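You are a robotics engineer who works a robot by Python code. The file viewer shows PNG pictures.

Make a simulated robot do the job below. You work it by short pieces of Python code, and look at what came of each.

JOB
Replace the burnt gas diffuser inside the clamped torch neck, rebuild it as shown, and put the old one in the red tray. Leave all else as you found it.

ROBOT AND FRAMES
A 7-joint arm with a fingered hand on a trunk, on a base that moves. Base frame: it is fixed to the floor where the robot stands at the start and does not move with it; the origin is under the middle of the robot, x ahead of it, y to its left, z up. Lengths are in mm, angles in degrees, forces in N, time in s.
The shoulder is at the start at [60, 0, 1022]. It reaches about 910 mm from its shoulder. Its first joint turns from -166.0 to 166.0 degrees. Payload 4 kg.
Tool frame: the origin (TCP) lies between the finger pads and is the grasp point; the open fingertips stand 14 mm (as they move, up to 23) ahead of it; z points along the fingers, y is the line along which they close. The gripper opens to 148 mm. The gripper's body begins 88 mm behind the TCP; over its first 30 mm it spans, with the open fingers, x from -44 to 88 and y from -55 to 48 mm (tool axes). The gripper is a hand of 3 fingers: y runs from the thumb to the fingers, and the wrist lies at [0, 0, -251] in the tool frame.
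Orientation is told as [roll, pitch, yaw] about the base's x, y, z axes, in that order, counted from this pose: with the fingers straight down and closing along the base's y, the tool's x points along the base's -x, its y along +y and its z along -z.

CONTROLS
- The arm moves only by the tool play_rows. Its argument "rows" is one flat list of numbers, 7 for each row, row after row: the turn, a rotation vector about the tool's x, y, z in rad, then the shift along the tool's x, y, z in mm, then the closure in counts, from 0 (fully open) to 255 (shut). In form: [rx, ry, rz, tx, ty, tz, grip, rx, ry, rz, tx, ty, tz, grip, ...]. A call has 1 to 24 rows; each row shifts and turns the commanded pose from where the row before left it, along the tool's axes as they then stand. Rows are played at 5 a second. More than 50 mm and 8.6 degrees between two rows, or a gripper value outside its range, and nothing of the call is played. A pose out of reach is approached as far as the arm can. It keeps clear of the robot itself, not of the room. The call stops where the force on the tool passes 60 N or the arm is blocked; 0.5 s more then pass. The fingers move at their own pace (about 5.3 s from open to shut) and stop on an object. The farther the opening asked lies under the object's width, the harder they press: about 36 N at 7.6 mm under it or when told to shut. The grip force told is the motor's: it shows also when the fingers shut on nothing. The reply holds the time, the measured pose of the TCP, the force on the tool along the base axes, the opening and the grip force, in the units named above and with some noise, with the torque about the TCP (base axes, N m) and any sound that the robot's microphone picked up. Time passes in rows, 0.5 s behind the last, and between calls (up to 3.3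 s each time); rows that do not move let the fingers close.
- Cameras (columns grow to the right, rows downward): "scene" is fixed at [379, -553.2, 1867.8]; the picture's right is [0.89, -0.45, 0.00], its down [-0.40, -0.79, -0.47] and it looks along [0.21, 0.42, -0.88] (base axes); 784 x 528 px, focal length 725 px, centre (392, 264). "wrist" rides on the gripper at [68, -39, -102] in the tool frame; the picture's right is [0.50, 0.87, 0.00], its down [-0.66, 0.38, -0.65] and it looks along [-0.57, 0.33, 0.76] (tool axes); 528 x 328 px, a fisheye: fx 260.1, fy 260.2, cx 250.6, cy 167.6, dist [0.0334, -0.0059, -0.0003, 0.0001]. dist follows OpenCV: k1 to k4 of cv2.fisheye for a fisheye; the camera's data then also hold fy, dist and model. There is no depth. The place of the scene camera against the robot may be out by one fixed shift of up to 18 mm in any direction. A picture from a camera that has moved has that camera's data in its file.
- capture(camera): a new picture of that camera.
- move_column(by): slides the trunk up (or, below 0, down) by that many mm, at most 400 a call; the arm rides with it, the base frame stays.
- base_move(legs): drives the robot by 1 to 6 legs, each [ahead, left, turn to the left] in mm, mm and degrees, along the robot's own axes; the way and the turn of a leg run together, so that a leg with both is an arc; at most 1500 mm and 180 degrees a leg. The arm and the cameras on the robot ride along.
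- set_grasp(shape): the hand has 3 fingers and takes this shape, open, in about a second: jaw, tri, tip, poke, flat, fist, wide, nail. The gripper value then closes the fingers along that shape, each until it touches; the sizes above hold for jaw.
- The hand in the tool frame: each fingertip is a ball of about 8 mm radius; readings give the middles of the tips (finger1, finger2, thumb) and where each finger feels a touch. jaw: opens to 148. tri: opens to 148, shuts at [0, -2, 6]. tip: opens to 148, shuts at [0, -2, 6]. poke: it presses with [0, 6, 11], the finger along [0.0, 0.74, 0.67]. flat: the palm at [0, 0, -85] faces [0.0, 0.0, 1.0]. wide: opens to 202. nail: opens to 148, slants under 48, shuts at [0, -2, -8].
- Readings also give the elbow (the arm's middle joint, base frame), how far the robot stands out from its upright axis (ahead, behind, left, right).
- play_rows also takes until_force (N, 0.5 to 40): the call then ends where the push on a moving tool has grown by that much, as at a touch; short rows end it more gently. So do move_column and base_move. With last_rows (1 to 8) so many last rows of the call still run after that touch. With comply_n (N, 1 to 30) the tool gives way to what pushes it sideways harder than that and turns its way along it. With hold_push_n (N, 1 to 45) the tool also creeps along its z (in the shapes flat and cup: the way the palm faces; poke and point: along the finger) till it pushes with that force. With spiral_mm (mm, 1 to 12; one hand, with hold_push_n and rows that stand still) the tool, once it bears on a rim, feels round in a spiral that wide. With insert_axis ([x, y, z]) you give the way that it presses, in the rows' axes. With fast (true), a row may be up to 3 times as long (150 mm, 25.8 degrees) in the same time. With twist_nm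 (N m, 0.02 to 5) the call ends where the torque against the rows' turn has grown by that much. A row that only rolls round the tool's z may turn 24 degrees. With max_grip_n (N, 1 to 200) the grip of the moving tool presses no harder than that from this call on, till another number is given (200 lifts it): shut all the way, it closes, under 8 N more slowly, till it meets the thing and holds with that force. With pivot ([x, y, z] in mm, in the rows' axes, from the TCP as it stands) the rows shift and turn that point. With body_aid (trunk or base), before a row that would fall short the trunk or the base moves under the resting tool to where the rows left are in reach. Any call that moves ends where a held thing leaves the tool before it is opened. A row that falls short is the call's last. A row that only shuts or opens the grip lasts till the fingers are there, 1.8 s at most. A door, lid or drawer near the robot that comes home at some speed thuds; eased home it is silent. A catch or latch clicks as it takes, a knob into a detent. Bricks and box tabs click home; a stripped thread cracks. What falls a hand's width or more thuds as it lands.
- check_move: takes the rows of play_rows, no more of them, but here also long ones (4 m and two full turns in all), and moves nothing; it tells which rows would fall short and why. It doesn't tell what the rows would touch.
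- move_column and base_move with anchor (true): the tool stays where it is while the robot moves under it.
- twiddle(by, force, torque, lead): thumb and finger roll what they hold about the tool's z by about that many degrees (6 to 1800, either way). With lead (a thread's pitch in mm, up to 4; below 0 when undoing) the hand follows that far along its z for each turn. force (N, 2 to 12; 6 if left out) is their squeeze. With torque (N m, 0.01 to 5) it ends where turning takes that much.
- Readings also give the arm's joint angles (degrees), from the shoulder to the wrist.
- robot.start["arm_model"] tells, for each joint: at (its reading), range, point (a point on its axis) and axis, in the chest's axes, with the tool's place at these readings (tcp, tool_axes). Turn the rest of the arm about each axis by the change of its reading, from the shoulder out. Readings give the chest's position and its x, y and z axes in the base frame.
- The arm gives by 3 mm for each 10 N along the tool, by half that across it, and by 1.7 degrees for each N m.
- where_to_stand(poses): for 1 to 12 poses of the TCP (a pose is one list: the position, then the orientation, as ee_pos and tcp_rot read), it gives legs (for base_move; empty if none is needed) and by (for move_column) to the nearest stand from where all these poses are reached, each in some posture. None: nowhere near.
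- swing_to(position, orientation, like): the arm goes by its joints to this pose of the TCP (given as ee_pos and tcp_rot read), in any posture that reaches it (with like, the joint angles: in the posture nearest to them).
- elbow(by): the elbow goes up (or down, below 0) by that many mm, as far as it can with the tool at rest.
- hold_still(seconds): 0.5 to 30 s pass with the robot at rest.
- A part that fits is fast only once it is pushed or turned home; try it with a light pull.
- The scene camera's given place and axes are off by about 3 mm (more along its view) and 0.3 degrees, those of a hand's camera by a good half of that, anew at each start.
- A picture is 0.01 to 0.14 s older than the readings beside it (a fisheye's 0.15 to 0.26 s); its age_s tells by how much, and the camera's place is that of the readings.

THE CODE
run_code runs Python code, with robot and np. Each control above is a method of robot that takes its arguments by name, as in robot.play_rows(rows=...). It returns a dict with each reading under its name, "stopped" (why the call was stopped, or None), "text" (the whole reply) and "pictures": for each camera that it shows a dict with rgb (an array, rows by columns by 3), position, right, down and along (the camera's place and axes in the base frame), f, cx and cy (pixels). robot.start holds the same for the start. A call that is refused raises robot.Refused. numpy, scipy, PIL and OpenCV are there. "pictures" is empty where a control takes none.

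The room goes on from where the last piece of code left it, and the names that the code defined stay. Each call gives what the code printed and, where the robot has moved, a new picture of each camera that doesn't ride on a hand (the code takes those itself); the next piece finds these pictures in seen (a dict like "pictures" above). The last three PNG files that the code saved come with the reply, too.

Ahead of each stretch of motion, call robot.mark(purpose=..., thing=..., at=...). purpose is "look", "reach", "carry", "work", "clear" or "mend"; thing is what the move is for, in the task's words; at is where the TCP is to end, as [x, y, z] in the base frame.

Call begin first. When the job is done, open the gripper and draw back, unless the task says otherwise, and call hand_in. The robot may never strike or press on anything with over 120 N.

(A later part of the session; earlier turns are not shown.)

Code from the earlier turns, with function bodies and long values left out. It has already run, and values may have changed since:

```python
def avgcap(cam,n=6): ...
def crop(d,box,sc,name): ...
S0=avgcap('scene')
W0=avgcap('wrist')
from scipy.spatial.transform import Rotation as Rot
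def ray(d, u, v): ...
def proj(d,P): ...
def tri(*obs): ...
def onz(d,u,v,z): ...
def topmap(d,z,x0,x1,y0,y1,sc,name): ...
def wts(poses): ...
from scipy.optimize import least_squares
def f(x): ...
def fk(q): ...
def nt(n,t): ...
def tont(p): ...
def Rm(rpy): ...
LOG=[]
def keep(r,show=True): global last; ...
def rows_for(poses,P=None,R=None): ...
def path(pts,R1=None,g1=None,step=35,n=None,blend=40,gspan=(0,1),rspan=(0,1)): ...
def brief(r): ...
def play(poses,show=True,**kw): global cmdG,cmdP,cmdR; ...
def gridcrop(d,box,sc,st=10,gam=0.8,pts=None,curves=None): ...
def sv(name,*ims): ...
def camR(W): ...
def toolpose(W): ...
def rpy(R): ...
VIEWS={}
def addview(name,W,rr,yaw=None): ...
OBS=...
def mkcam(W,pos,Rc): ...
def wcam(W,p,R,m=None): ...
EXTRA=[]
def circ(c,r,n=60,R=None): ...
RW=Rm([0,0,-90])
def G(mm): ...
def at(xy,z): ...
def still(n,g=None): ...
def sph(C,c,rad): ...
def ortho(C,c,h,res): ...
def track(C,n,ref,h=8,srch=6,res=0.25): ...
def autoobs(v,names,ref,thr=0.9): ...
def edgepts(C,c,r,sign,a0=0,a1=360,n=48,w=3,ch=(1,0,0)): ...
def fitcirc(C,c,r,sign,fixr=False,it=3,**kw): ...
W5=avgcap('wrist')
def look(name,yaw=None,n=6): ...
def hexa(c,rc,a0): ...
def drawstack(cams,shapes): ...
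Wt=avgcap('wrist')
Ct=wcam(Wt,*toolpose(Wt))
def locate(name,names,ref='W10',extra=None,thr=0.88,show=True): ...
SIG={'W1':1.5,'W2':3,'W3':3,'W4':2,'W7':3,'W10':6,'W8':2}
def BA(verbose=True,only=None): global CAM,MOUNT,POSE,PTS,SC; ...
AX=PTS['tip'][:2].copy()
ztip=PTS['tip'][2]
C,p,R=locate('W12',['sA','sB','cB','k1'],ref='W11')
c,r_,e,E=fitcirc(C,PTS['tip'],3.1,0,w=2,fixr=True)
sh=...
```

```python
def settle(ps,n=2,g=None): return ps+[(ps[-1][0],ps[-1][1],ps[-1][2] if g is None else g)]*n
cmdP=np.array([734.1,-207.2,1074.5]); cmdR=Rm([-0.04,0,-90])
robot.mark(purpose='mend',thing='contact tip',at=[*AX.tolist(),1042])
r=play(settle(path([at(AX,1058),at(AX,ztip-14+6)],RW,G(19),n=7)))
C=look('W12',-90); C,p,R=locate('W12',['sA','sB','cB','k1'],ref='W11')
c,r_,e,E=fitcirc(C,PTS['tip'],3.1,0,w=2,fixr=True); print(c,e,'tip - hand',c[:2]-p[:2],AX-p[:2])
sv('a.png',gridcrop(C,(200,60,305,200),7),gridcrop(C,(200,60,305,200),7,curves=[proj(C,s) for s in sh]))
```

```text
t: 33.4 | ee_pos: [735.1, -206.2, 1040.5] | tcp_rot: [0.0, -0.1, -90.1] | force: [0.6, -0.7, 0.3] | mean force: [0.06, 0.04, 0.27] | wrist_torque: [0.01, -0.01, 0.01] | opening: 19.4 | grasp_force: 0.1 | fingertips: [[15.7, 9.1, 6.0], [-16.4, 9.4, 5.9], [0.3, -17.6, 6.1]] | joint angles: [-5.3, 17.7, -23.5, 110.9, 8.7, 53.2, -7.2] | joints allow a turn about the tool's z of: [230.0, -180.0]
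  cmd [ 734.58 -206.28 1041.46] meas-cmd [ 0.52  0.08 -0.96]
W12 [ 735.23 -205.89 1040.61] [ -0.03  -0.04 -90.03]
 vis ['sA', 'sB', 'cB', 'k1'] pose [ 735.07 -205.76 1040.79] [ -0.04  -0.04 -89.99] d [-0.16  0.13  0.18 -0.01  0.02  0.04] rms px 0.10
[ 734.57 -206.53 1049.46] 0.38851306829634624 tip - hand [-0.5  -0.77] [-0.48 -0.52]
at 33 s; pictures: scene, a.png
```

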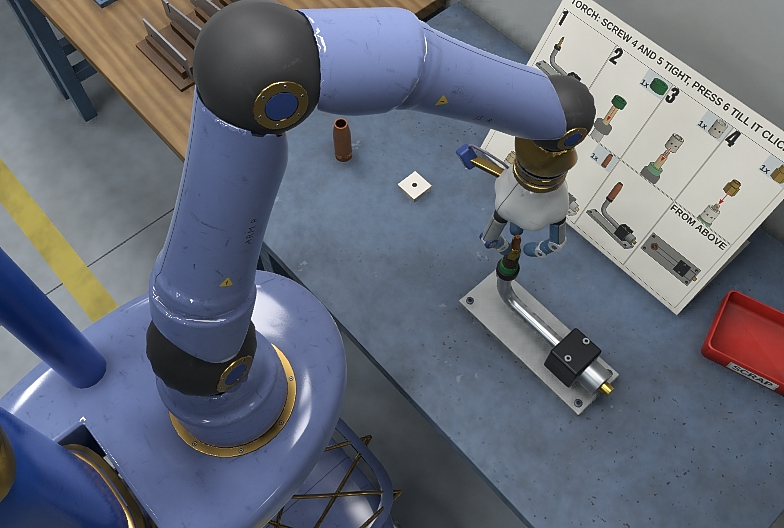

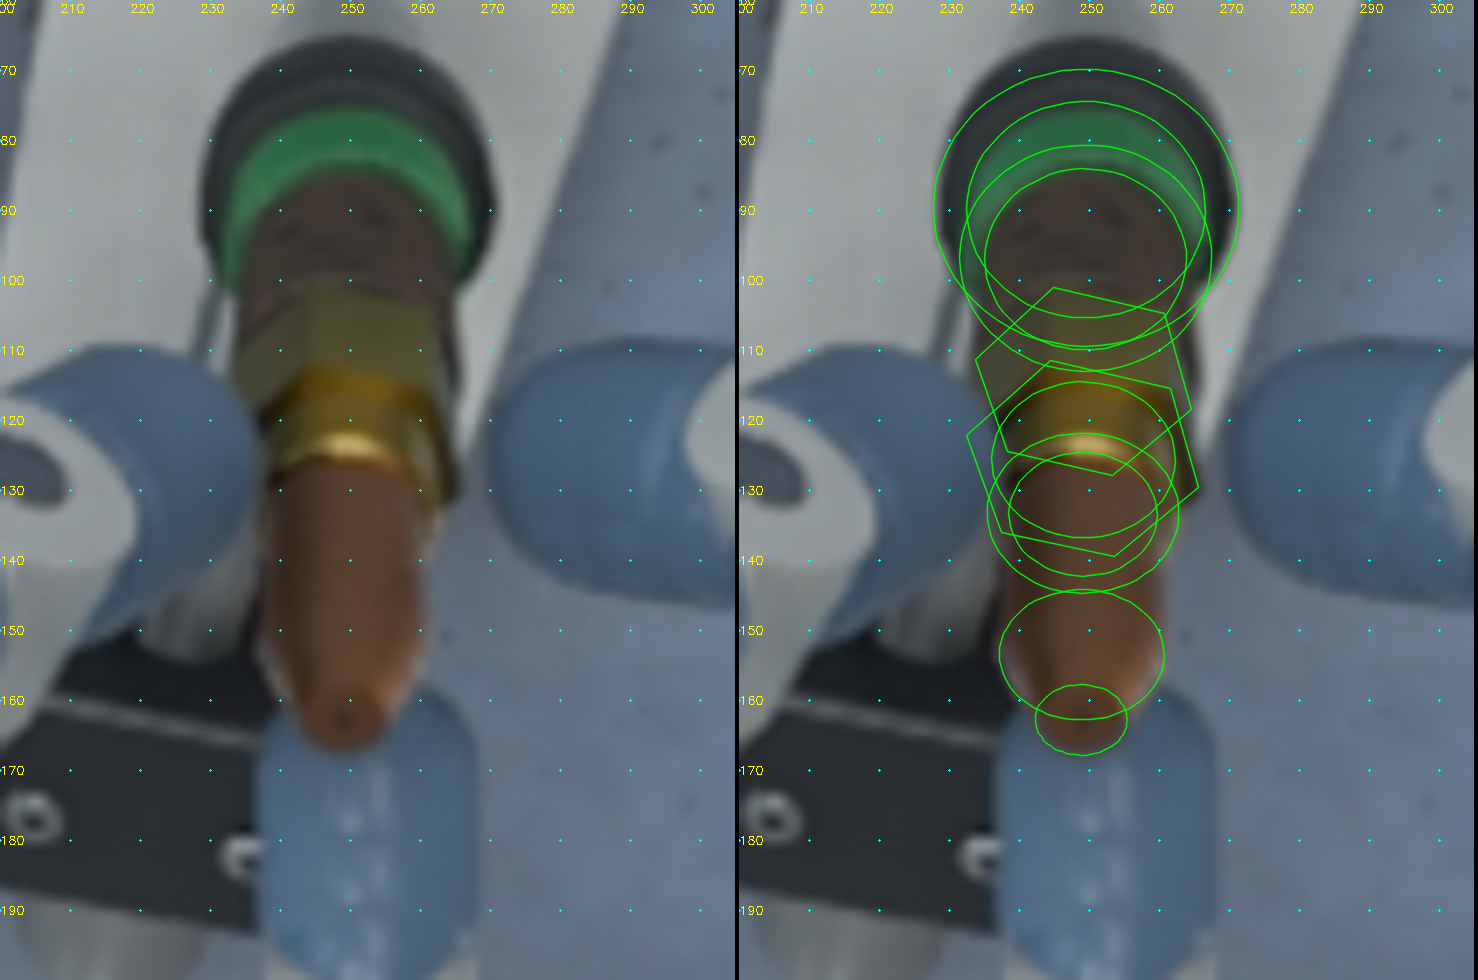

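```python
OBS['W12']=dict(VIEWS['W12']['obs'],tip=(249.3,162.6))
def toolcam(W,m=None): return wcam(W,np.zeros(3),np.eye(3),m)
def fingercon(m,P,C,T):
    c=toolcam(W0,m); u=proj(c,[[15.7,9.1,6.0],[0.3,-17.6,6.1],[-16.4,9.4,5.9],[-71.5,40.5,5.8],[20.5,10.9,5.4],[0,-23.5,5.6],[-20.5,11.6,5.8]])[:,0]
    return np.array([(u[0]+u[1])/2-253.55,u[2]-252.6,u[3]-252.4,(u[4]+u[5])/2-252.9,u[6]-252.7])/0.35
EXTRA.append(fingercon)
BA(only=['tip','noz','hole','dtop'])
ims=[]
for nm,ft in [('W12',last['fingertips']),('W11',[[20.5,10.9,5.4],[-20.5,11.6,5.8],[0,-23.5,5.6]])]:
    c=toolcam(VIEWS[nm]['W']); ims.append(gridcrop(c,(195,95,310,205),6,curves=[sph(c,np.array(t),8) for t in ft]))
sv('a.png',*ims)
for v in ['W5','W12']: print(v,POSE[v][0],'tip in tool',POSE[v][1].T@(PTS['tip']-POSE[v][0]))
```

```text
mount [-0.99 -0.89 -0.56  0.01 -0.03  0.15] sd [0.57 0.46 2.19 0.06 0.07 0.07]
scene [ -6.62  -3.21 -12.98   0.08   0.18  -0.06]
W0 [ 0.08 -0.2   0.1   0.01 -0.04 -0.04] worst cB 0.48
W1 [-1.14  0.6   0.17  0.07  0.05  0.04] worst h2 0.76
W2 [-0.01 -0.57 -0.71 -0.1   0.06 -0.01] worst cA 0.27
W3 [-0.25 -0.74 -0.52  0.11 -0.02  0.34] worst k2 0.25
W4 [ 0.36 -0.51 -0.41 -0.06 -0.03 -0.05] worst cB 0.24
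W10 [ 0.64  2.25 -0.61  0.13  0.14 -0.01] worst sB 0.14
W8 [ 0.06  0.03  0.08  0.01  0.   -0.  ] worst h2 0.12
W7 [ 0.19  1.02 -0.06  0.04 -0.01  0.  ] worst sB 0.06
W11 [ 0.28  0.13  0.12  0.01  0.06 -0.02] worst tip 0.19
W5 [-0.02  0.   -0.31 -0.04 -0.04 -0.02] worst cB 0.12
W9 [ 0.02 -0.02  0.04 -0.   -0.   -0.  ] worst h2 0.07
W12 [-0.1  -0.05  0.2   0.02  0.    0.03] worst cB 0.18
dtop [933.82 254.28 870.98] [1.53 2.41 3.  ]
hole [718.02  37.3  859.45] [0.41 0.72 2.24]
noz [ 733.63 -207.25 1051.71] [0.33 0.45 2.24]
tip [ 733.59 -207.17 1049.52] [0.32 0.46 2.24]
W5 [ 734.13 -206.29 1016.2 ] tip in tool [ -0.91  -0.54 -33.32]
W12 [ 735.13 -205.94 1040.81] tip in tool [-1.24 -1.55 -8.71]
at 33 s; pictures: a.png
```

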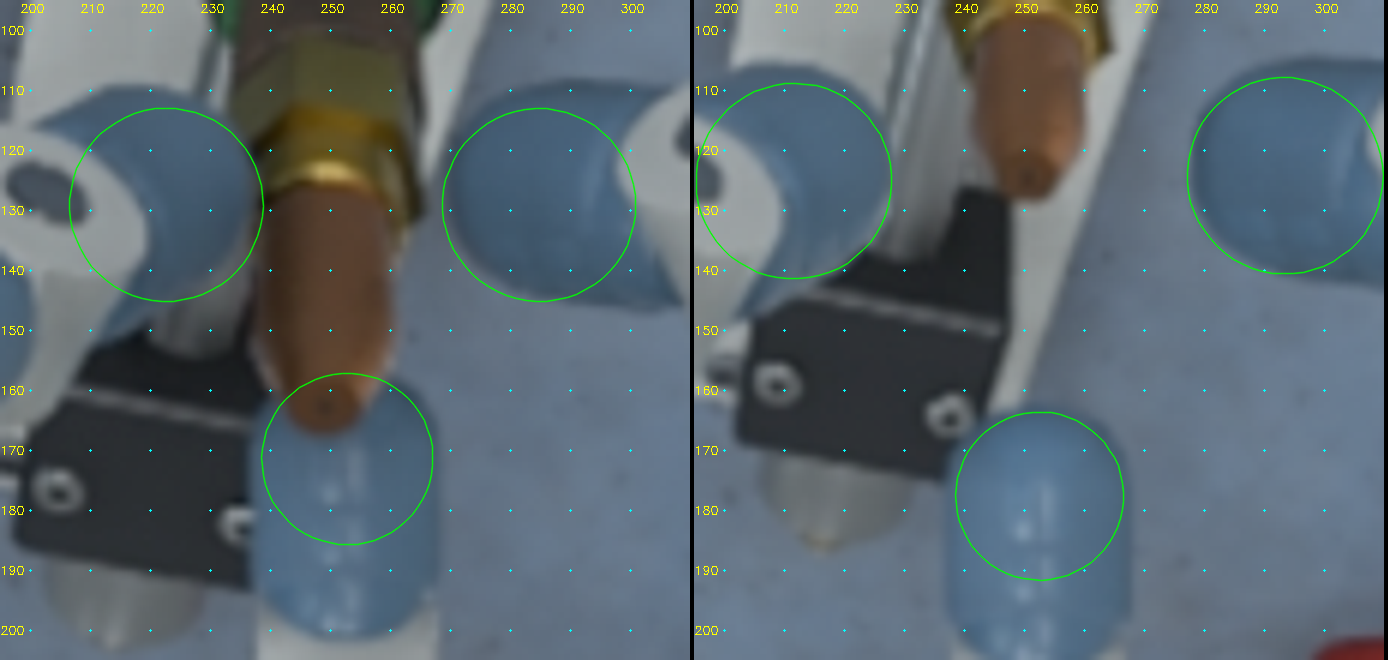

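```python
AX=PTS['tip'][:2].copy(); ztip=PTS['tip'][2]
cmdP=POSE['W12'][0].copy()
r=play(settle([(at(AX+[0.1,0.1],cmdP[2]),RW,G(16))],2))
C=look('W13',-90); C,p,R=locate('W13',['sA','sB','cB','k1'],ref='W12'); print('axis-hand',AX-p[:2])
if np.linalg.norm(AX-p[:2])<0.9:
    robot.mark(purpose='work',thing='contact tip',at=[*AX.tolist(),1047])
    r=keep(robot.twiddle(by=-360,force=10,lead=-1.25),False); brief(r)
    C=look('W14'); C,p,R=locate('W14',['sA','sB','cB','k1'],ref='W12')
def stack(dt=0,dh=0,a0=15): return [circ(at(AX,ztip+dt+dz),r_) for dz,r_ in [(0,3.1),(-25,5.8)]]+[circ(at(AX,ztip+dh-25),7.5),circ(at(AX,ztip-71),10)]+[hexa(at(AX,ztip+dh+dz),9.8,a0) for dz in [-33,-46]]
sv('a.png',gridcrop(C,(200,60,305,200),7),gridcrop(C,(200,60,305,200),7,curves=[proj(C,s) for s in stack()]))
```

```text
t: 34.1 | ee_pos: [733.4, -206.8, 1040.9] | tcp_rot: [0.0, -0.1, -90.1] | force: [-0.2, -0.1, -0.5] | mean force: [0.14, 0.2, -0.32] | wrist_torque: [0.01, 0.0, 0.0] | opening: 15.4 | grasp_force: 0.1 | fingertips: [[14.0, 8.1, 5.6], [-14.4, 7.7, 5.6], [0.1, -17.1, 6.2]] | joint angles: [-5.2, 17.5, -23.6, 111.0, 8.6, 53.2, -7.4] | joints allow a turn about the tool's z of: [230.0, -180.0]
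  cmd [ 733.69 -207.07 1040.81] meas-cmd [-0.29  0.27  0.09]
W13 [ 733.78 -206.82 1041.49] [ -0.01  -0.04 -90.  ]
 vis ['sA', 'sB', 'cB', 'k1'] pose [ 734.47 -206.78 1041.51] [  0.01  -0.04 -90.  ] d [ 0.69  0.04  0.02 -0.   -0.02 -0.  ] rms px 0.10
axis-hand [-0.88 -0.39]
at 34 s; pictures: scene, a.png
```

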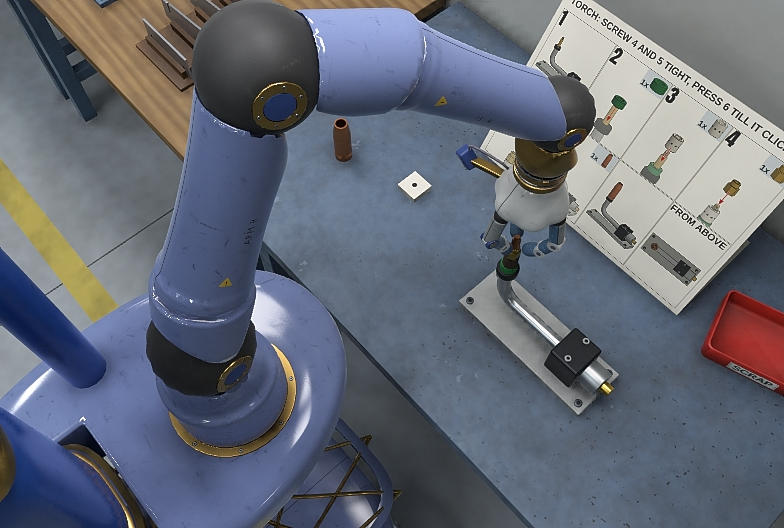

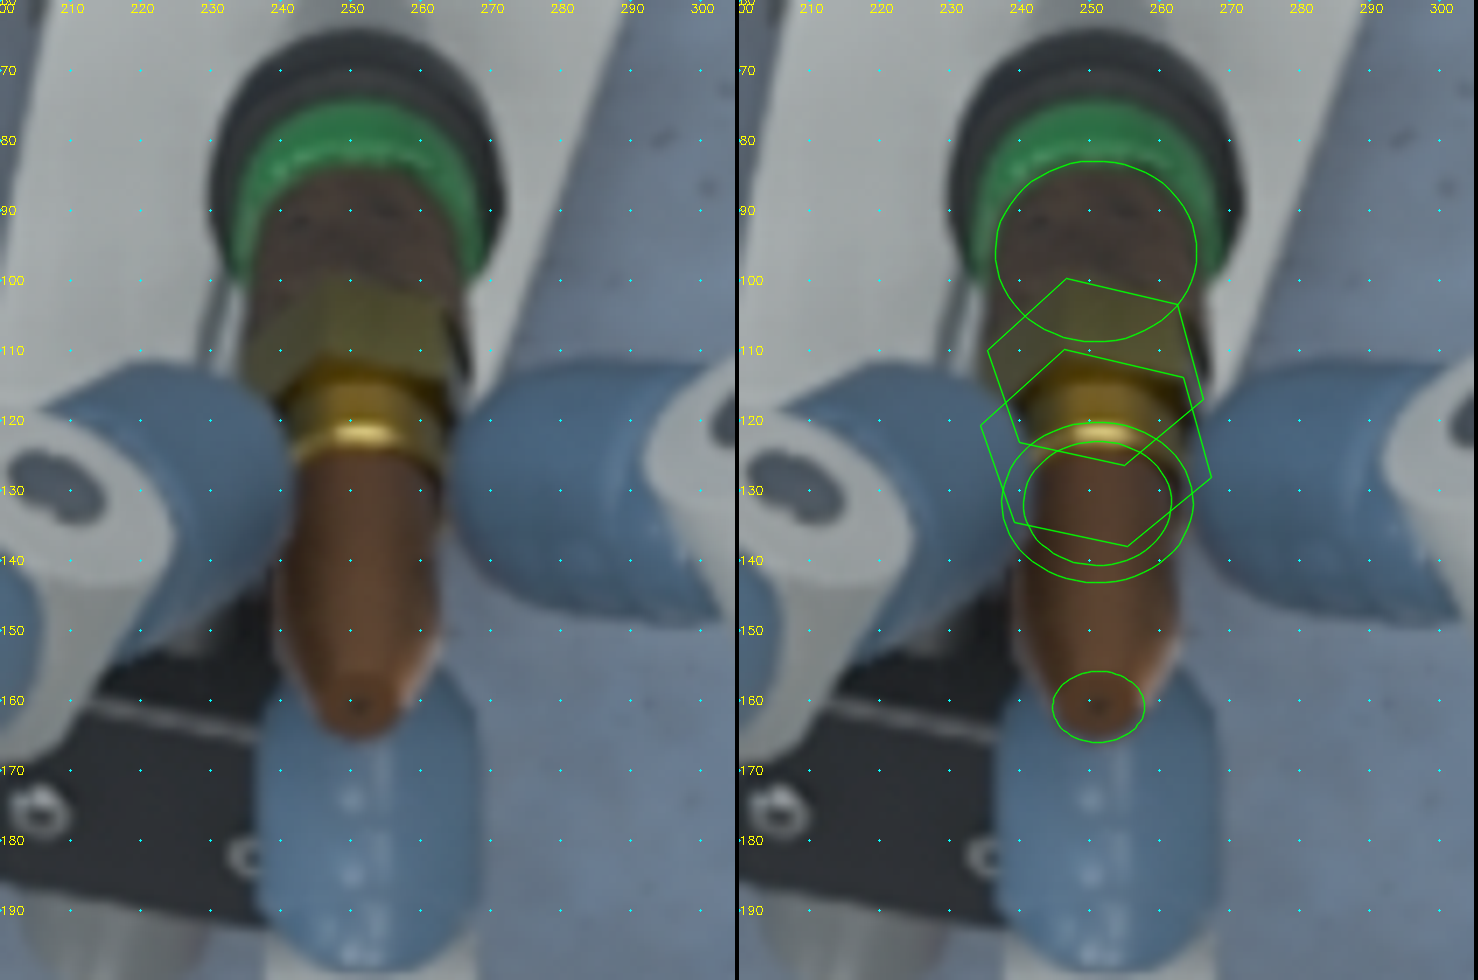

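```python
robot.mark(purpose='work',thing='contact tip',at=[*AX.tolist(),1047])
r=keep(robot.twiddle(by=-360,force=10,lead=-1.25),False); brief(r)
C=look('W14'); C,p,R=locate('W14',['sA','sB','cB','k1'],ref='W12')
sv('a.png',gridcrop(C,(200,60,305,200),7),gridcrop(C,(200,60,305,200),7,curves=[proj(C,s) for s in stack()]))
```

```text
t: 62.9 | ee_pos: [731.7, -205.4, 1042.2] | tcp_rot: [0.1, -0.1, -89.8] | force: [-0.1, -0.4, -0.6] | mean force: [-0.18, -0.13, 0.26] | wrist_torque: [0.01, -0.03, -0.04] | opening: 10.8 | grasp_force: 0.2 | fingertips: [[11.7, 6.4, 4.9], [-11.8, 6.7, 5.9], [0.3, -12.5, 5.8]] | touch: [-, [-6.5, 3.7, 5.4], [0.0, -5.2, 6.3]] | joint angles: [1.1, 16.5, -15.8, 111.6, 5.5, 52.6, -4.7] | fingers rolled: -360.0 | strokes: 4
W14 [ 731.69 -205.9  1041.99] [  0.13  -0.1  -89.72]
 vis ['sA', 'sB', 'cB', 'k1'] pose [ 732.54 -206.   1041.68] [  0.14  -0.1  -89.68] d [ 0.85 -0.09 -0.31 -0.01 -0.01  0.04] rms px 0.15
at 63 s; pictures: scene, a.png
```

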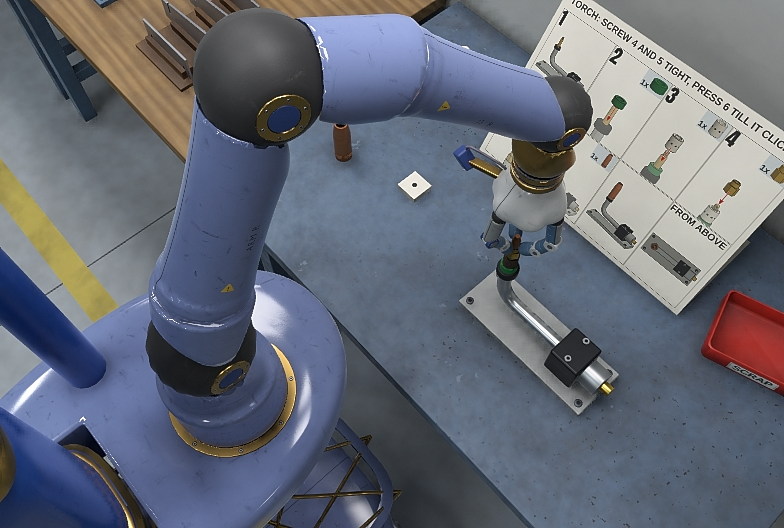

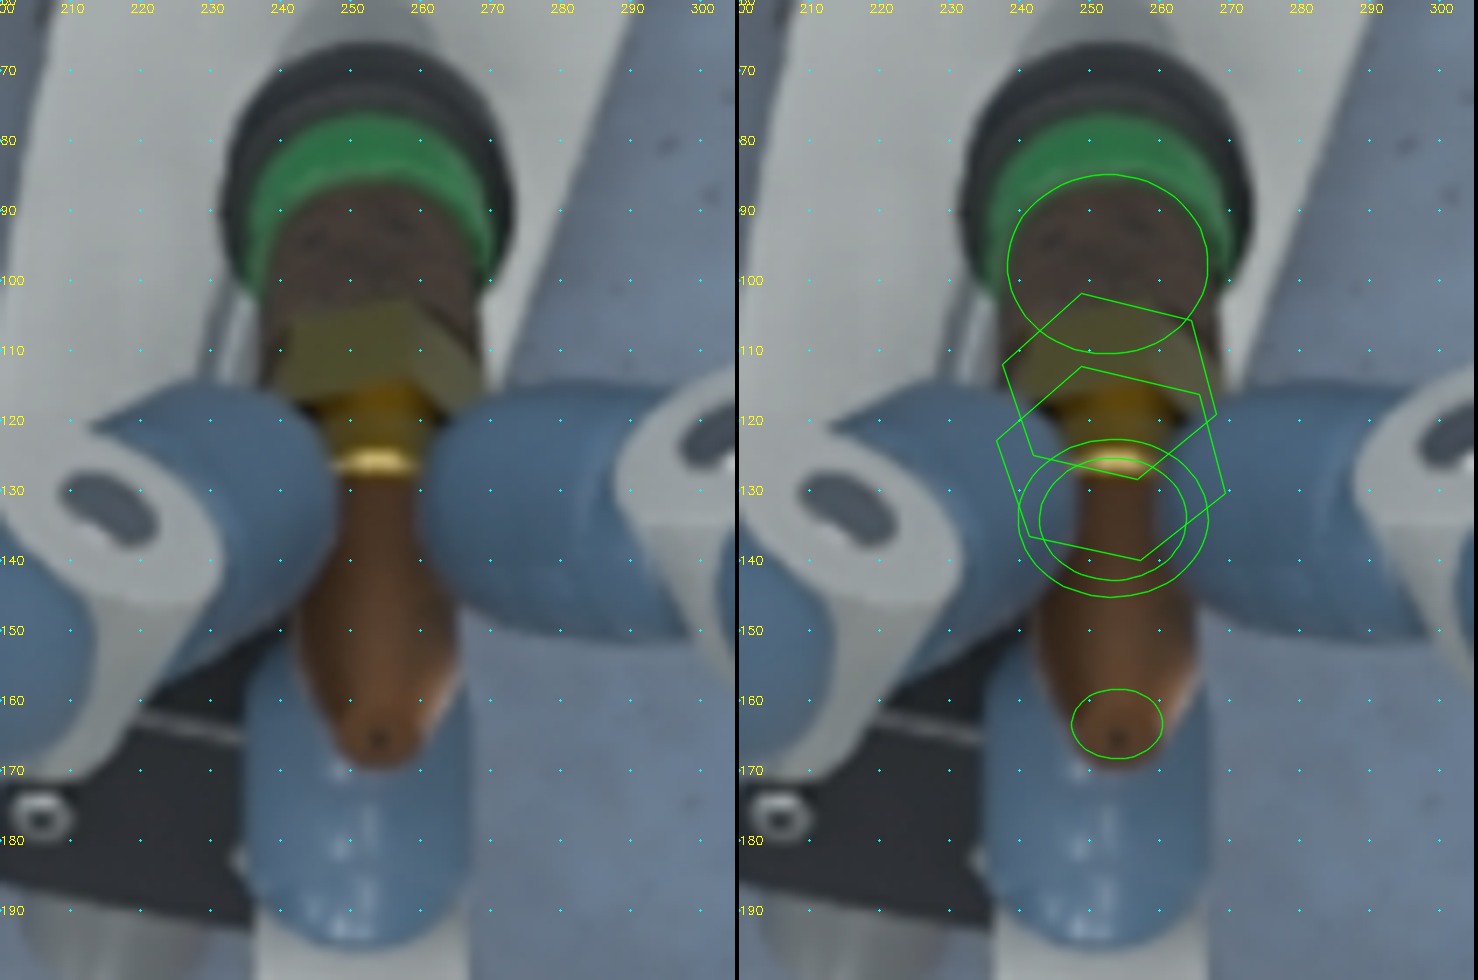

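```python
def zonaxis(C,u,v,xy=None):
    xy=AX if xy is None else xy
    o,w=ray(C,u,v); s=((xy-o[:2])@w[:2])/(w[:2]@w[:2]); q=o+s*w; return q[2],np.linalg.norm(q[:2]-xy)
print(zonaxis(C,254.1,165.6)[0]-ztip)
robot.mark(purpose='work',thing='tip holder with the contact tip',at=[*AX.tolist(),1048])
r=keep(robot.twiddle(by=-720,force=10,lead=-1.5),False); brief(r)
C=look('W15'); C,p,R=locate('W15',['sA','sB','cB','k1'],ref='W12')
sv('a.png',gridcrop(C,(200,60,305,200),7),gridcrop(C,(200,60,305,200),7,curves=[proj(C,s) for s in stack(4.5,4.5)]))
```

```text
1.5373473524309702
t: 112.3 | ee_pos: [732.6, -204.4, 1043.9] | tcp_rot: [0.4, -0.1, -88.9] | force: [1.1, 0.4, 0.4] | mean force: [-0.51, -0.17, 0.41] | wrist_torque: [-0.04, 0.01, 0.02] | opening: 9.6 | grasp_force: 0.1 | fingertips: [[11.0, 6.3, 7.5], [-13.4, 7.0, 5.4], [0.2, -14.4, 6.0]] | joint angles: [6.6, 15.8, -9.4, 111.6, 3.2, 52.3, -3.4] | fingers rolled: -720.0 | strokes: 6
W15 [ 733.14 -204.56 1043.84] [  0.41  -0.06 -88.86]
 vis ['sA', 'sB', 'cB', 'k1'] pose [ 733.31 -205.4  1043.66] [  0.41  -0.09 -88.87] d [ 0.17 -0.84 -0.17 -0.02 -0.01 -0.01] rms px 0.13
at 112 s; pictures: scene, a.png
```

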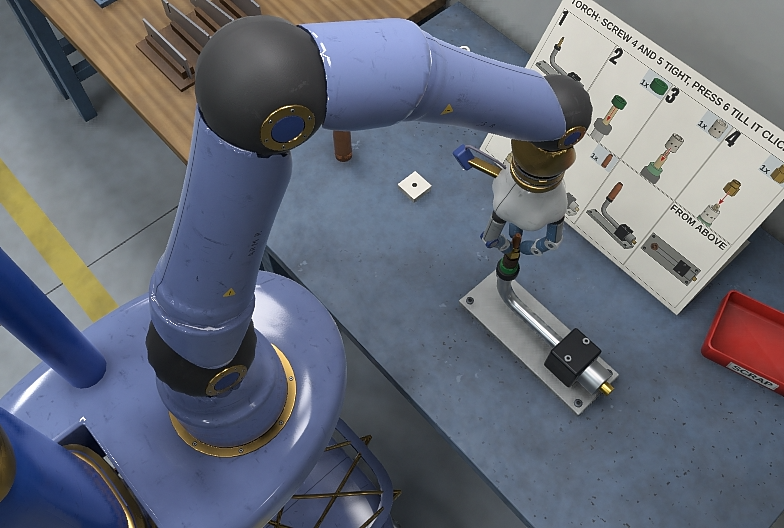

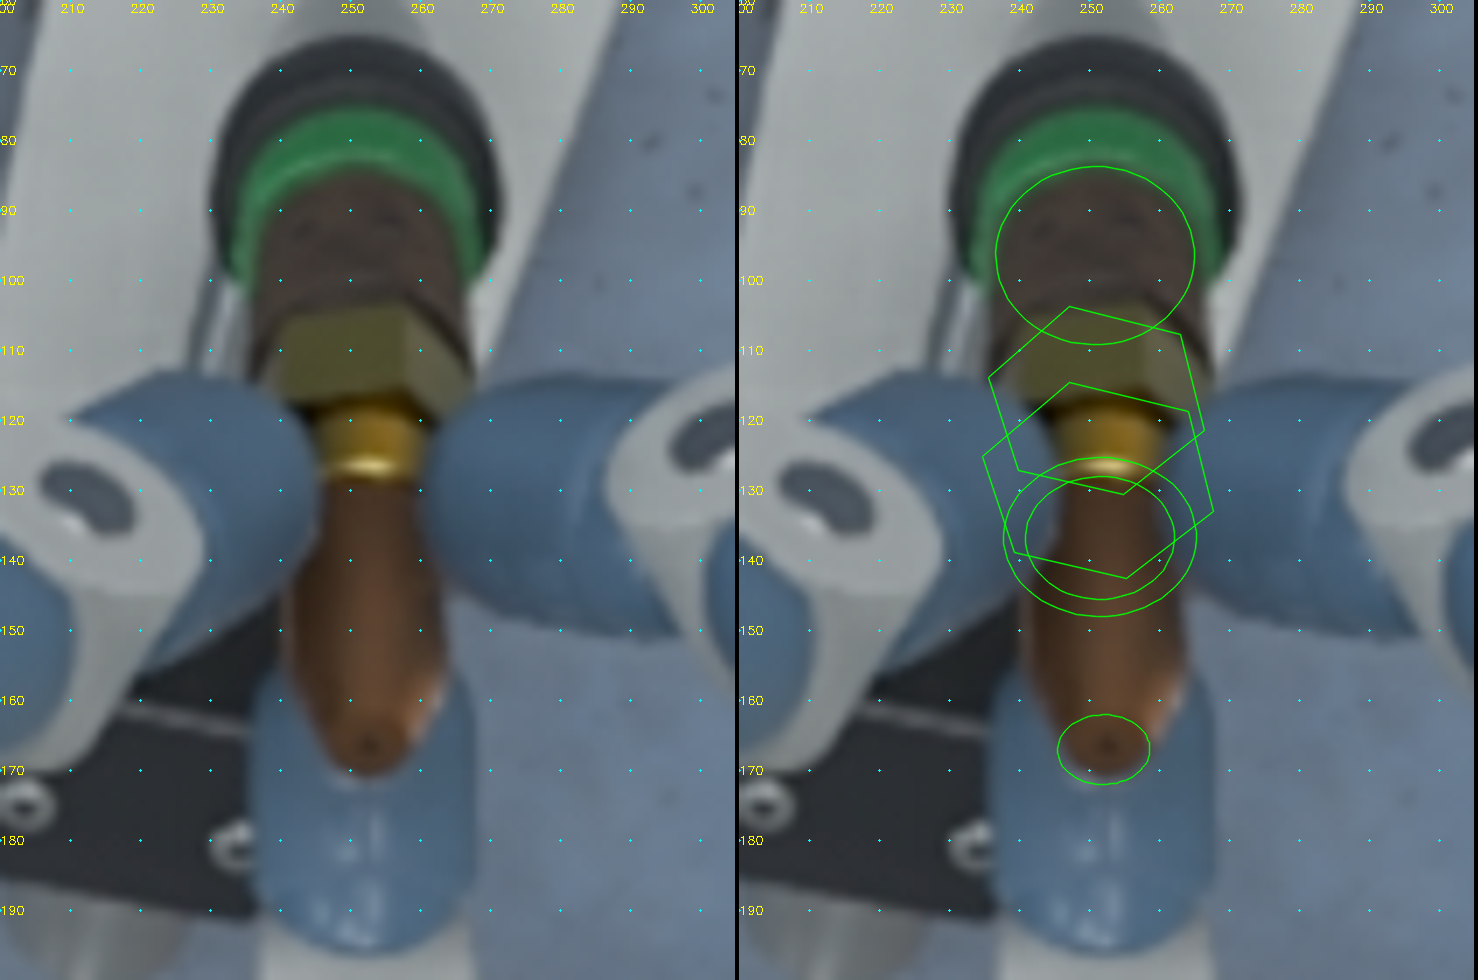

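```python
print(zonaxis(C,252.6,166.6)[0]-ztip)
cmdP=(p+VIEWS['W15']['p'])/2; cmdR=R; cmdG=G(15)
r=play([(at(AX+[-0.2,0.2],ztip+4.2-8.3),RW,G(15))])
r=keep(robot.twiddle(by=-1080,force=10,lead=-1.5),False); brief(r)
C=look('W16'); 
sv('a.png',gridcrop(C,(200,60,305,200),7),gridcrop(C,(200,60,305,200),7,curves=[proj(C,s) for s in stack(8,8)]))
```

```text
4.08807113837338
t: 112.8 | ee_pos: [732.9, -207.9, 1045.9] | tcp_rot: [0.0, 0.2, -89.9] | force: [-0.4, 0.6, 0.2] | wrist_torque: [-0.05, 0.03, -0.03] | opening: 13.6 | grasp_force: 0.0 | fingertips: [[14.2, 8.1, 6.3], [-13.4, 7.0, 5.4], [0.2, -15.7, 5.7]] | joint angles: [6.9, 16.0, -9.6, 111.1, 3.5, 53.2, -3.1] | joints allow a turn about the tool's z of: [230.0, -180.0]
  cmd [ 733.39 -206.97 1045.42] meas-cmd [-0.49 -0.93  0.48]
t: 143.3 | ee_pos: [732.2, -205.8, 1051.4] | tcp_rot: [0.1, 0.2, 71.0] | force: [-0.6, -0.3, 0.1] | wrist_torque: [-0.01, -0.01, 0.0] | opening: 7.7 | grasp_force: 9.9 | fingertips: [[10.0, 5.3, 5.9], [-9.6, 4.2, 5.4], [-0.6, -10.8, 4.8]] | touch: [[4.5, 3.1, 6.1], [-4.7, 3.2, 4.7], [-1.1, -5.9, 5.0]] | joint angles: [29.6, 16.1, 17.3, 110.4, -5.9, 54.6, -155.1] | fingers rolled: -520.0 | strokes: 4 | stopped: it has come off its thread and is still held
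W16 [ 732.81 -205.22 1051.38] [ 0.11  0.17 70.9 ]
at 143 s; pictures: scene, a.png
```

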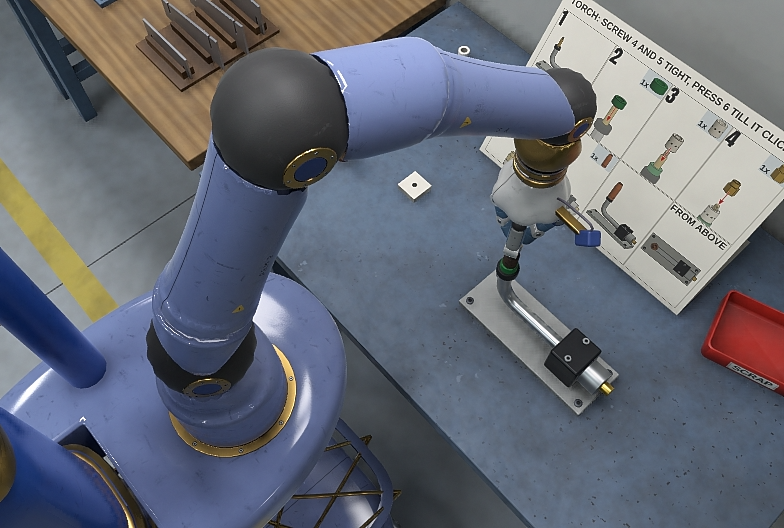

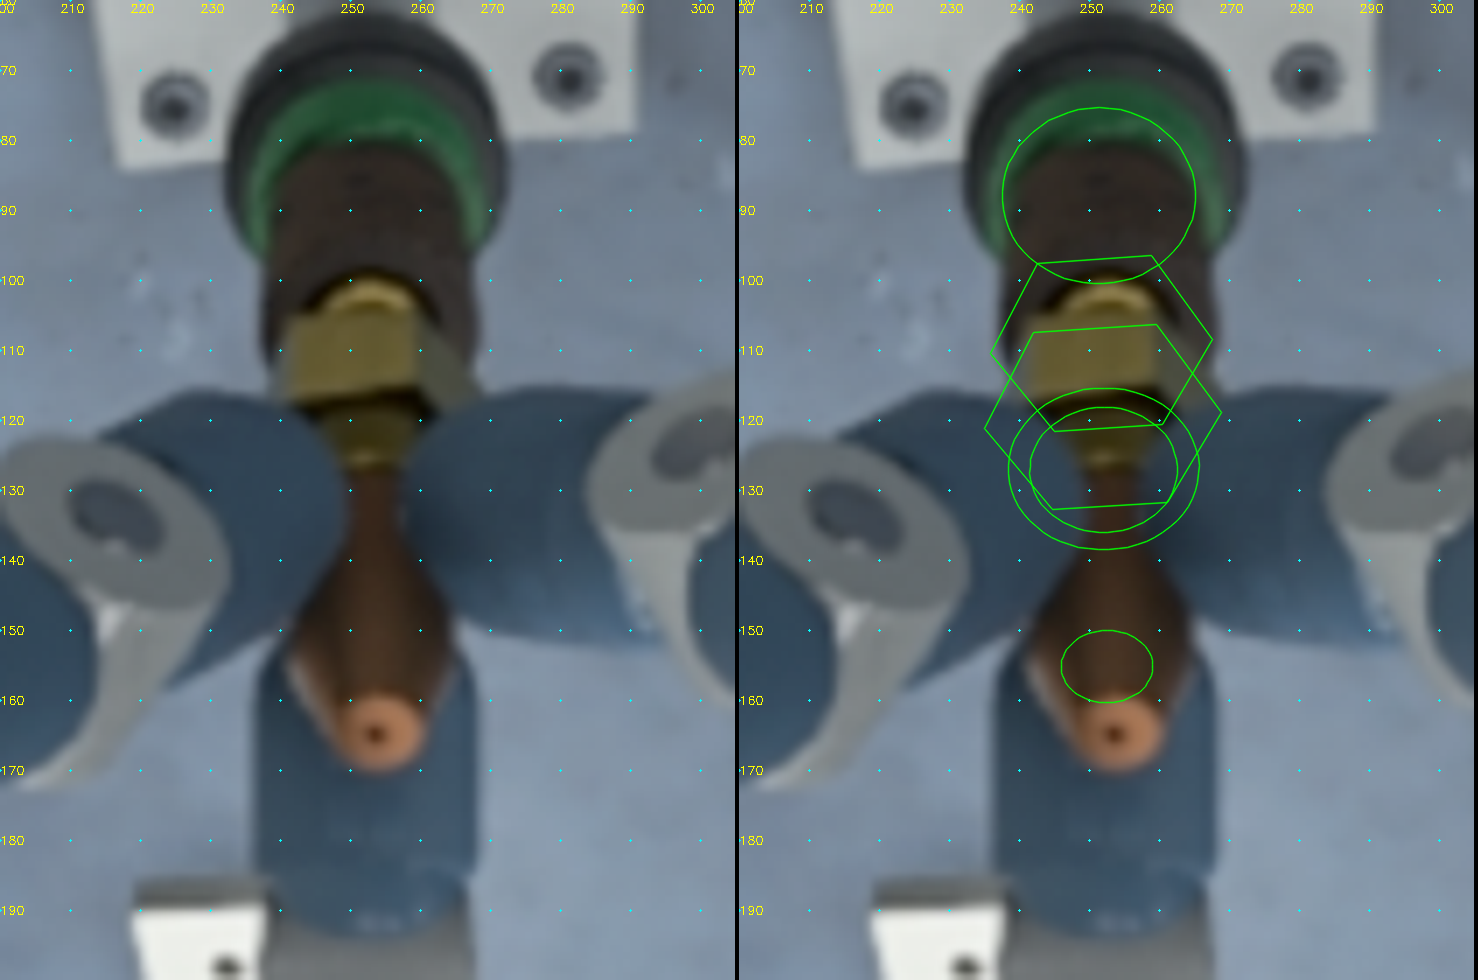

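```python
brief(keep(robot.hold_still(seconds=0.5),False))
C17=look('W17')
cmdP=VIEWS['W17']['p'].copy(); cmdR=VIEWS['W17']['R']; cmdG=255
R71=Rm([0,0,71])
robot.mark(purpose='carry',thing='tip holder with the contact tip',at=[*nt(690,-268).tolist(),886])
r=play(settle([(cmdP+[0,0,d],R71,255) for d in [2,5,10,17,23,27,29]],2),max_grip_n=10)
C18=look('W18',71)
sv('a.png',gridcrop(C17,(200,40,305,210),6,pts=proj(C17,[PTS[n] for n in ['sA','sB','cA','cB','hole']]),curves=[proj(C17,s) for s in stack(12,12)]),gridcrop(C18,(200,40,305,210),6,pts=proj(C18,[PTS[n] for n in ['sA','sB','cA','cB','hole']])))
sv('w.png',gridcrop(C18,(0,0,528,328),2.5,st=50))
```

```text
t: 143.8 | ee_pos: [732.2, -205.9, 1051.3] | tcp_rot: [0.2, 0.2, 71.0] | force: [0.0, -0.1, -0.4] | mean force: [0.27, 0.11, -0.41] | wrist_torque: [-0.01, -0.02, -0.01] | opening: 8.4 | grasp_force: 26.8 | fingertips: [[8.5, 5.9, 4.4], [-9.3, 5.0, 5.0], [0.8, -10.2, 4.8]] | touch: [[4.2, 4.0, 4.8], [-5.4, 3.5, 4.7], [0.3, -5.2, 5.0]] | joint angles: [29.6, 16.1, 17.3, 110.4, -5.9, 54.6, -155.1]
W17 [ 732.81 -205.27 1051.28] [ 0.16  0.17 70.89]
t: 145.7 | ee_pos: [732.5, -207.7, 1080.3] | tcp_rot: [0.1, 0.2, 71.0] | force: [-0.9, 0.4, 0.0] | mean force: [-0.17, 0.1, -0.82] | wrist_torque: [0.01, -0.01, 0.03] | opening: 8.8 | grasp_force: 6.6 | fingertips: [[10.1, 6.1, 6.3], [-10.2, 5.0, 4.2], [-0.4, -11.4, 5.2]] | touch: [[4.8, 2.4, 6.4], [-4.6, 2.9, 4.8], [0.7, -5.7, 5.0]] | joint angles: [30.0, 13.8, 17.6, 107.9, -4.9, 59.2, -156.0] | joints allow a turn about the tool's z of: [340.0, -20.0]
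  cmd [ 732.81 -205.27 1080.28] meas-cmd [-0.31 -2.43  0.02]
W18 [ 733.09 -206.85 1079.92] [ 0.06  0.09 70.97]
at 146 s; pictures: scene, a.png, w.png
```

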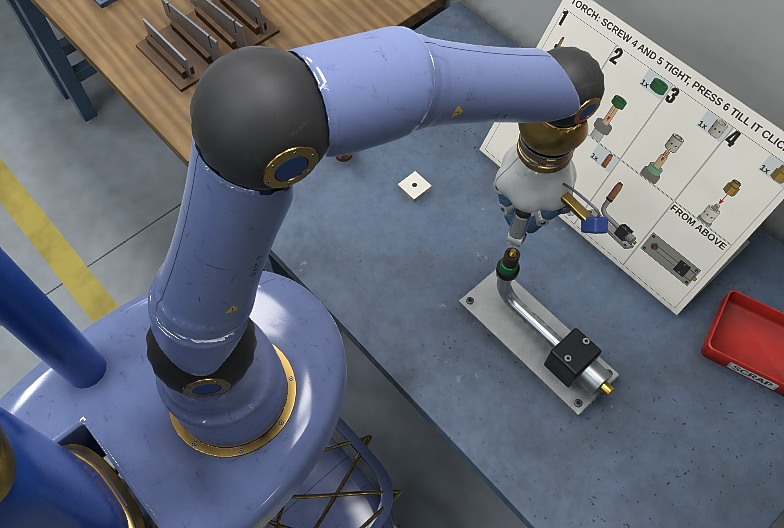

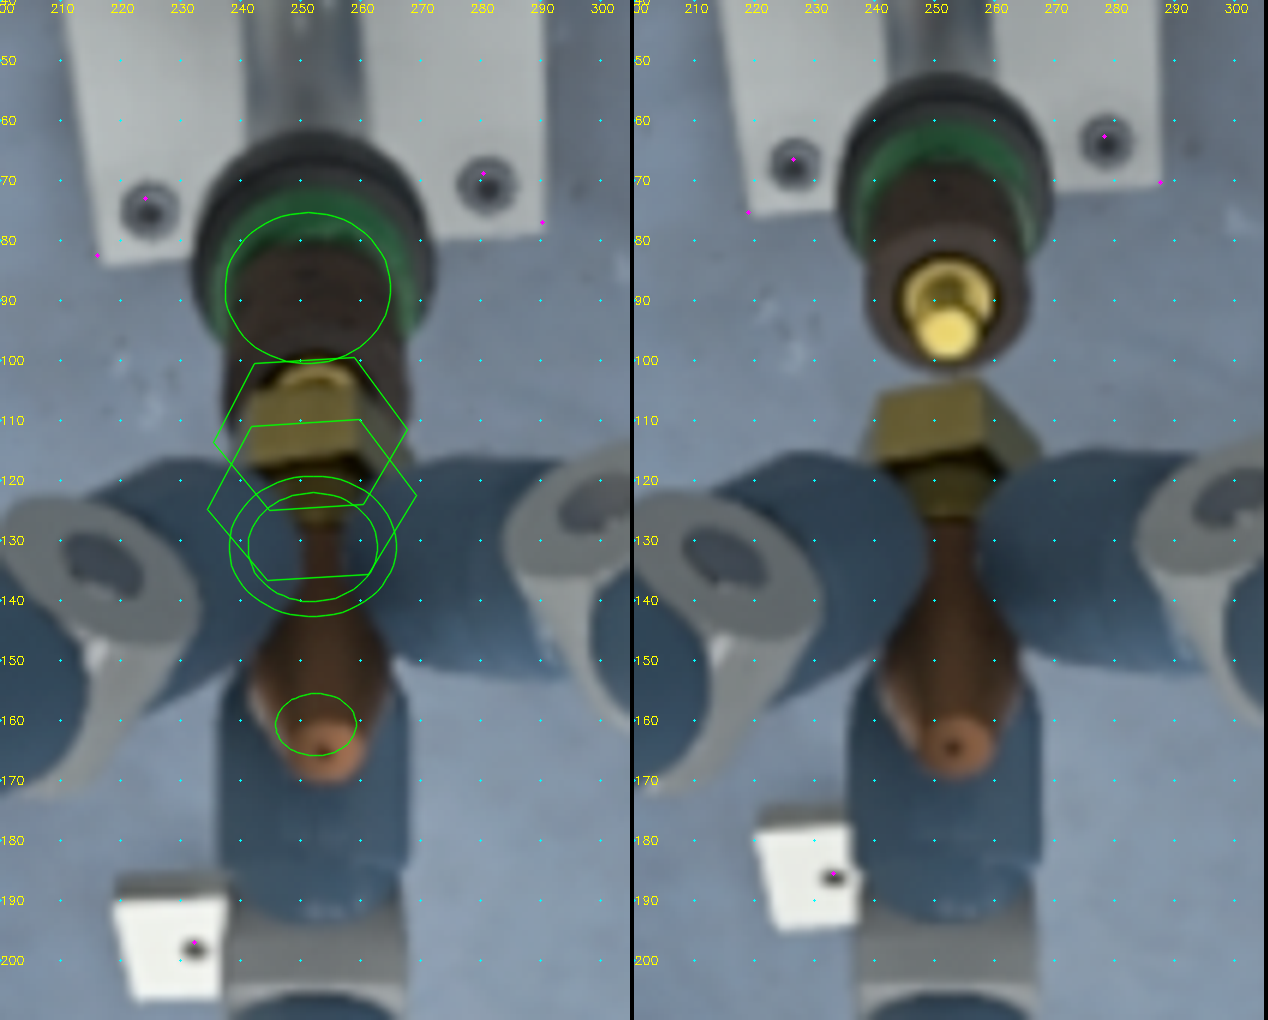

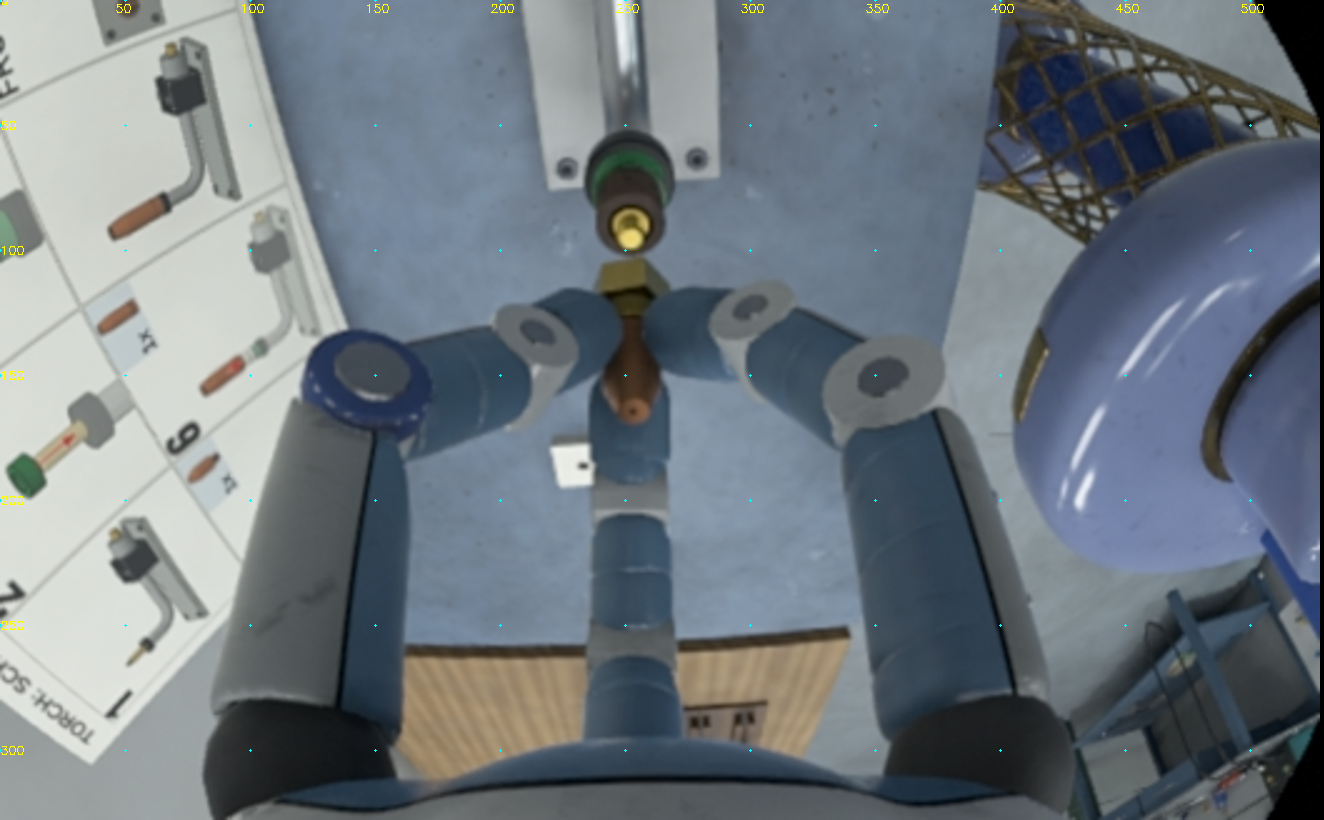

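```python
autoobs('W17',['sA','sB','cA','cB'],'W2',thr=0.85); autoobs('W18',['sA','sB','cA','cB'],'W2',thr=0.85)
OBS['W17']['hole']=(232.3,198.3);OBS['W18']['hole']=(233.2,186.4);SIG['W17']=3
for v in ['W11','W5','W9','W12','W18']: SIG[v]=1.5
BA(only=['tip','noz','hole','dtop','sA'])
AX=PTS['tip'][:2].copy(); ztip=PTS['tip'][2]
C=CAM['W18']
for z,r0,sg in [(1013,3.5,-1),(1003,10,1)]:
    c,r_,e,E=fitcirc(C,at(AX,z),r0,sg,w=2,a0=20,a1=180,ch=(0,1,0)); print(c,r_,e,zonaxis(C,*proj(C,c)[0]))
PH=nt(690,-268); RH=Rm([0,0,-10])
cmdP=VIEWS['W18']['p'].copy(); cmdR=Rm([0.06,0.12,71])
r=play(settle(path([at(AX+0.9*(PH-AX),1078),at(PH,960),at(PH,890)],RH,255,n=14,blend=50,rspan=(0,0.95)),1))
C19=look('W19',-10)
sv('w.png',gridcrop(C19,(0,0,528,328),2.5,st=50))
```

```text
sA [281.1  71.1] 0.97; sB [225.1  75.2] 0.94; cA [290.9  79.4] 0.98; cB [216.9  84.7] 0.99; 
sA [278.7  63.9] 0.98; sB [226.9  67.6] 0.95; cA [288.   71.5] 0.99; cB [219.4  76.4] 0.99; 
mount [-0.38 -1.35 -0.58 -0.01  0.01  0.1 ] sd [0.4  0.32 2.19 0.06 0.06 0.06]
scene [ -7.47  -3.95 -12.82   0.14   0.16  -0.09]
W0 [ 0.08 -0.13  0.11  0.02 -0.05 -0.03] worst cB 0.47
W1 [-1.04  0.98  0.2   0.11  0.04  0.03] worst h2 0.75
W2 [ 0.15 -0.29 -0.42 -0.07  0.04 -0.04] worst cA 0.30
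W3 [-0.24 -0.72 -0.36  0.1  -0.01  0.32] worst k2 0.25
W4 [ 0.36 -0.54 -0.35 -0.07 -0.03 -0.05] worst cB 0.25
W10 [ 0.65  2.23 -0.48  0.13  0.15 -0.02] worst sB 0.15
W8 [-0.04  0.04 -0.04  0.01  0.01 -0.01] worst h2 0.11
W7 [ 0.18  1.01 -0.06  0.04 -0.01  0.  ] worst sB 0.05
W11 [ 0.33  0.12  0.25  0.01  0.08 -0.02] worst k2 0.16
W5 [-0.01 -0.03 -0.27 -0.05 -0.04 -0.03] worst cB 0.13
W9 [-0.08 -0.02 -0.06  0.01  0.   -0.01] worst h2 0.05
W12 [-0.1  -0.06  0.32  0.02  0.    0.04] worst cB 0.16
W17 [ 0.61 -1.18 -0.2  -0.02 -0.02  0.07] worst hole 0.14
W18 [ 0.07 -0.02 -0.13 -0.02 -0.01  0.  ] worst hole 0.08
dtop [933.52 255.51 871.3 ] [1.53 2.23 3.01]
hole [717.73  38.19 859.5 ] [0.35 0.49 2.25]
noz [ 733.31 -206.74 1051.72] [0.3  0.33 2.23]
sA [ 694.17 -188.44  862.  ] [0.26 0.3  2.31]
tip [ 733.28 -206.68 1049.51] [0.3  0.33 2.23]
[ 733.03 -206.83 1013.  ] 3.323378987642731 0.029136604281583933 (np.float64(1012.785028049684), np.float64(0.27393568791619183))
[ 733.04 -206.76 1003.  ] 10.46863252695816 0.039645667373700455 (np.float64(1002.9200661469218), np.float64(0.251638213056449))
t: 148.8 | ee_pos: [735.9, -77.6, 891.2] | tcp_rot: [0.2, 0.2, -10.0] | force: [-0.4, -0.5, -0.6] | wrist_torque: [-0.01, -0.01, -0.01] | opening: 7.7 | grasp_force: 6.9 | fingertips: [[10.1, 6.1, 6.3], [-10.2, 5.0, 4.2], [0.2, -11.2, 6.6]] | touch: [[5.6, 2.9, 6.3], [-5.0, 3.4, 4.4], [-0.4, -5.9, 6.3]] | joint angles: [1.4, 36.5, 4.7, 111.7, -4.9, 32.1, -58.2] | joints allow a turn about the tool's z of: [290.0, -160.0]
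  cmd [736.13 -77.71 890.  ] meas-cmd [-0.23  0.11  1.2 ]
W19 [735.94 -77.34 890.83] [ 0.08  0.08 -9.99]
at 149 s; pictures: scene, w.png
```

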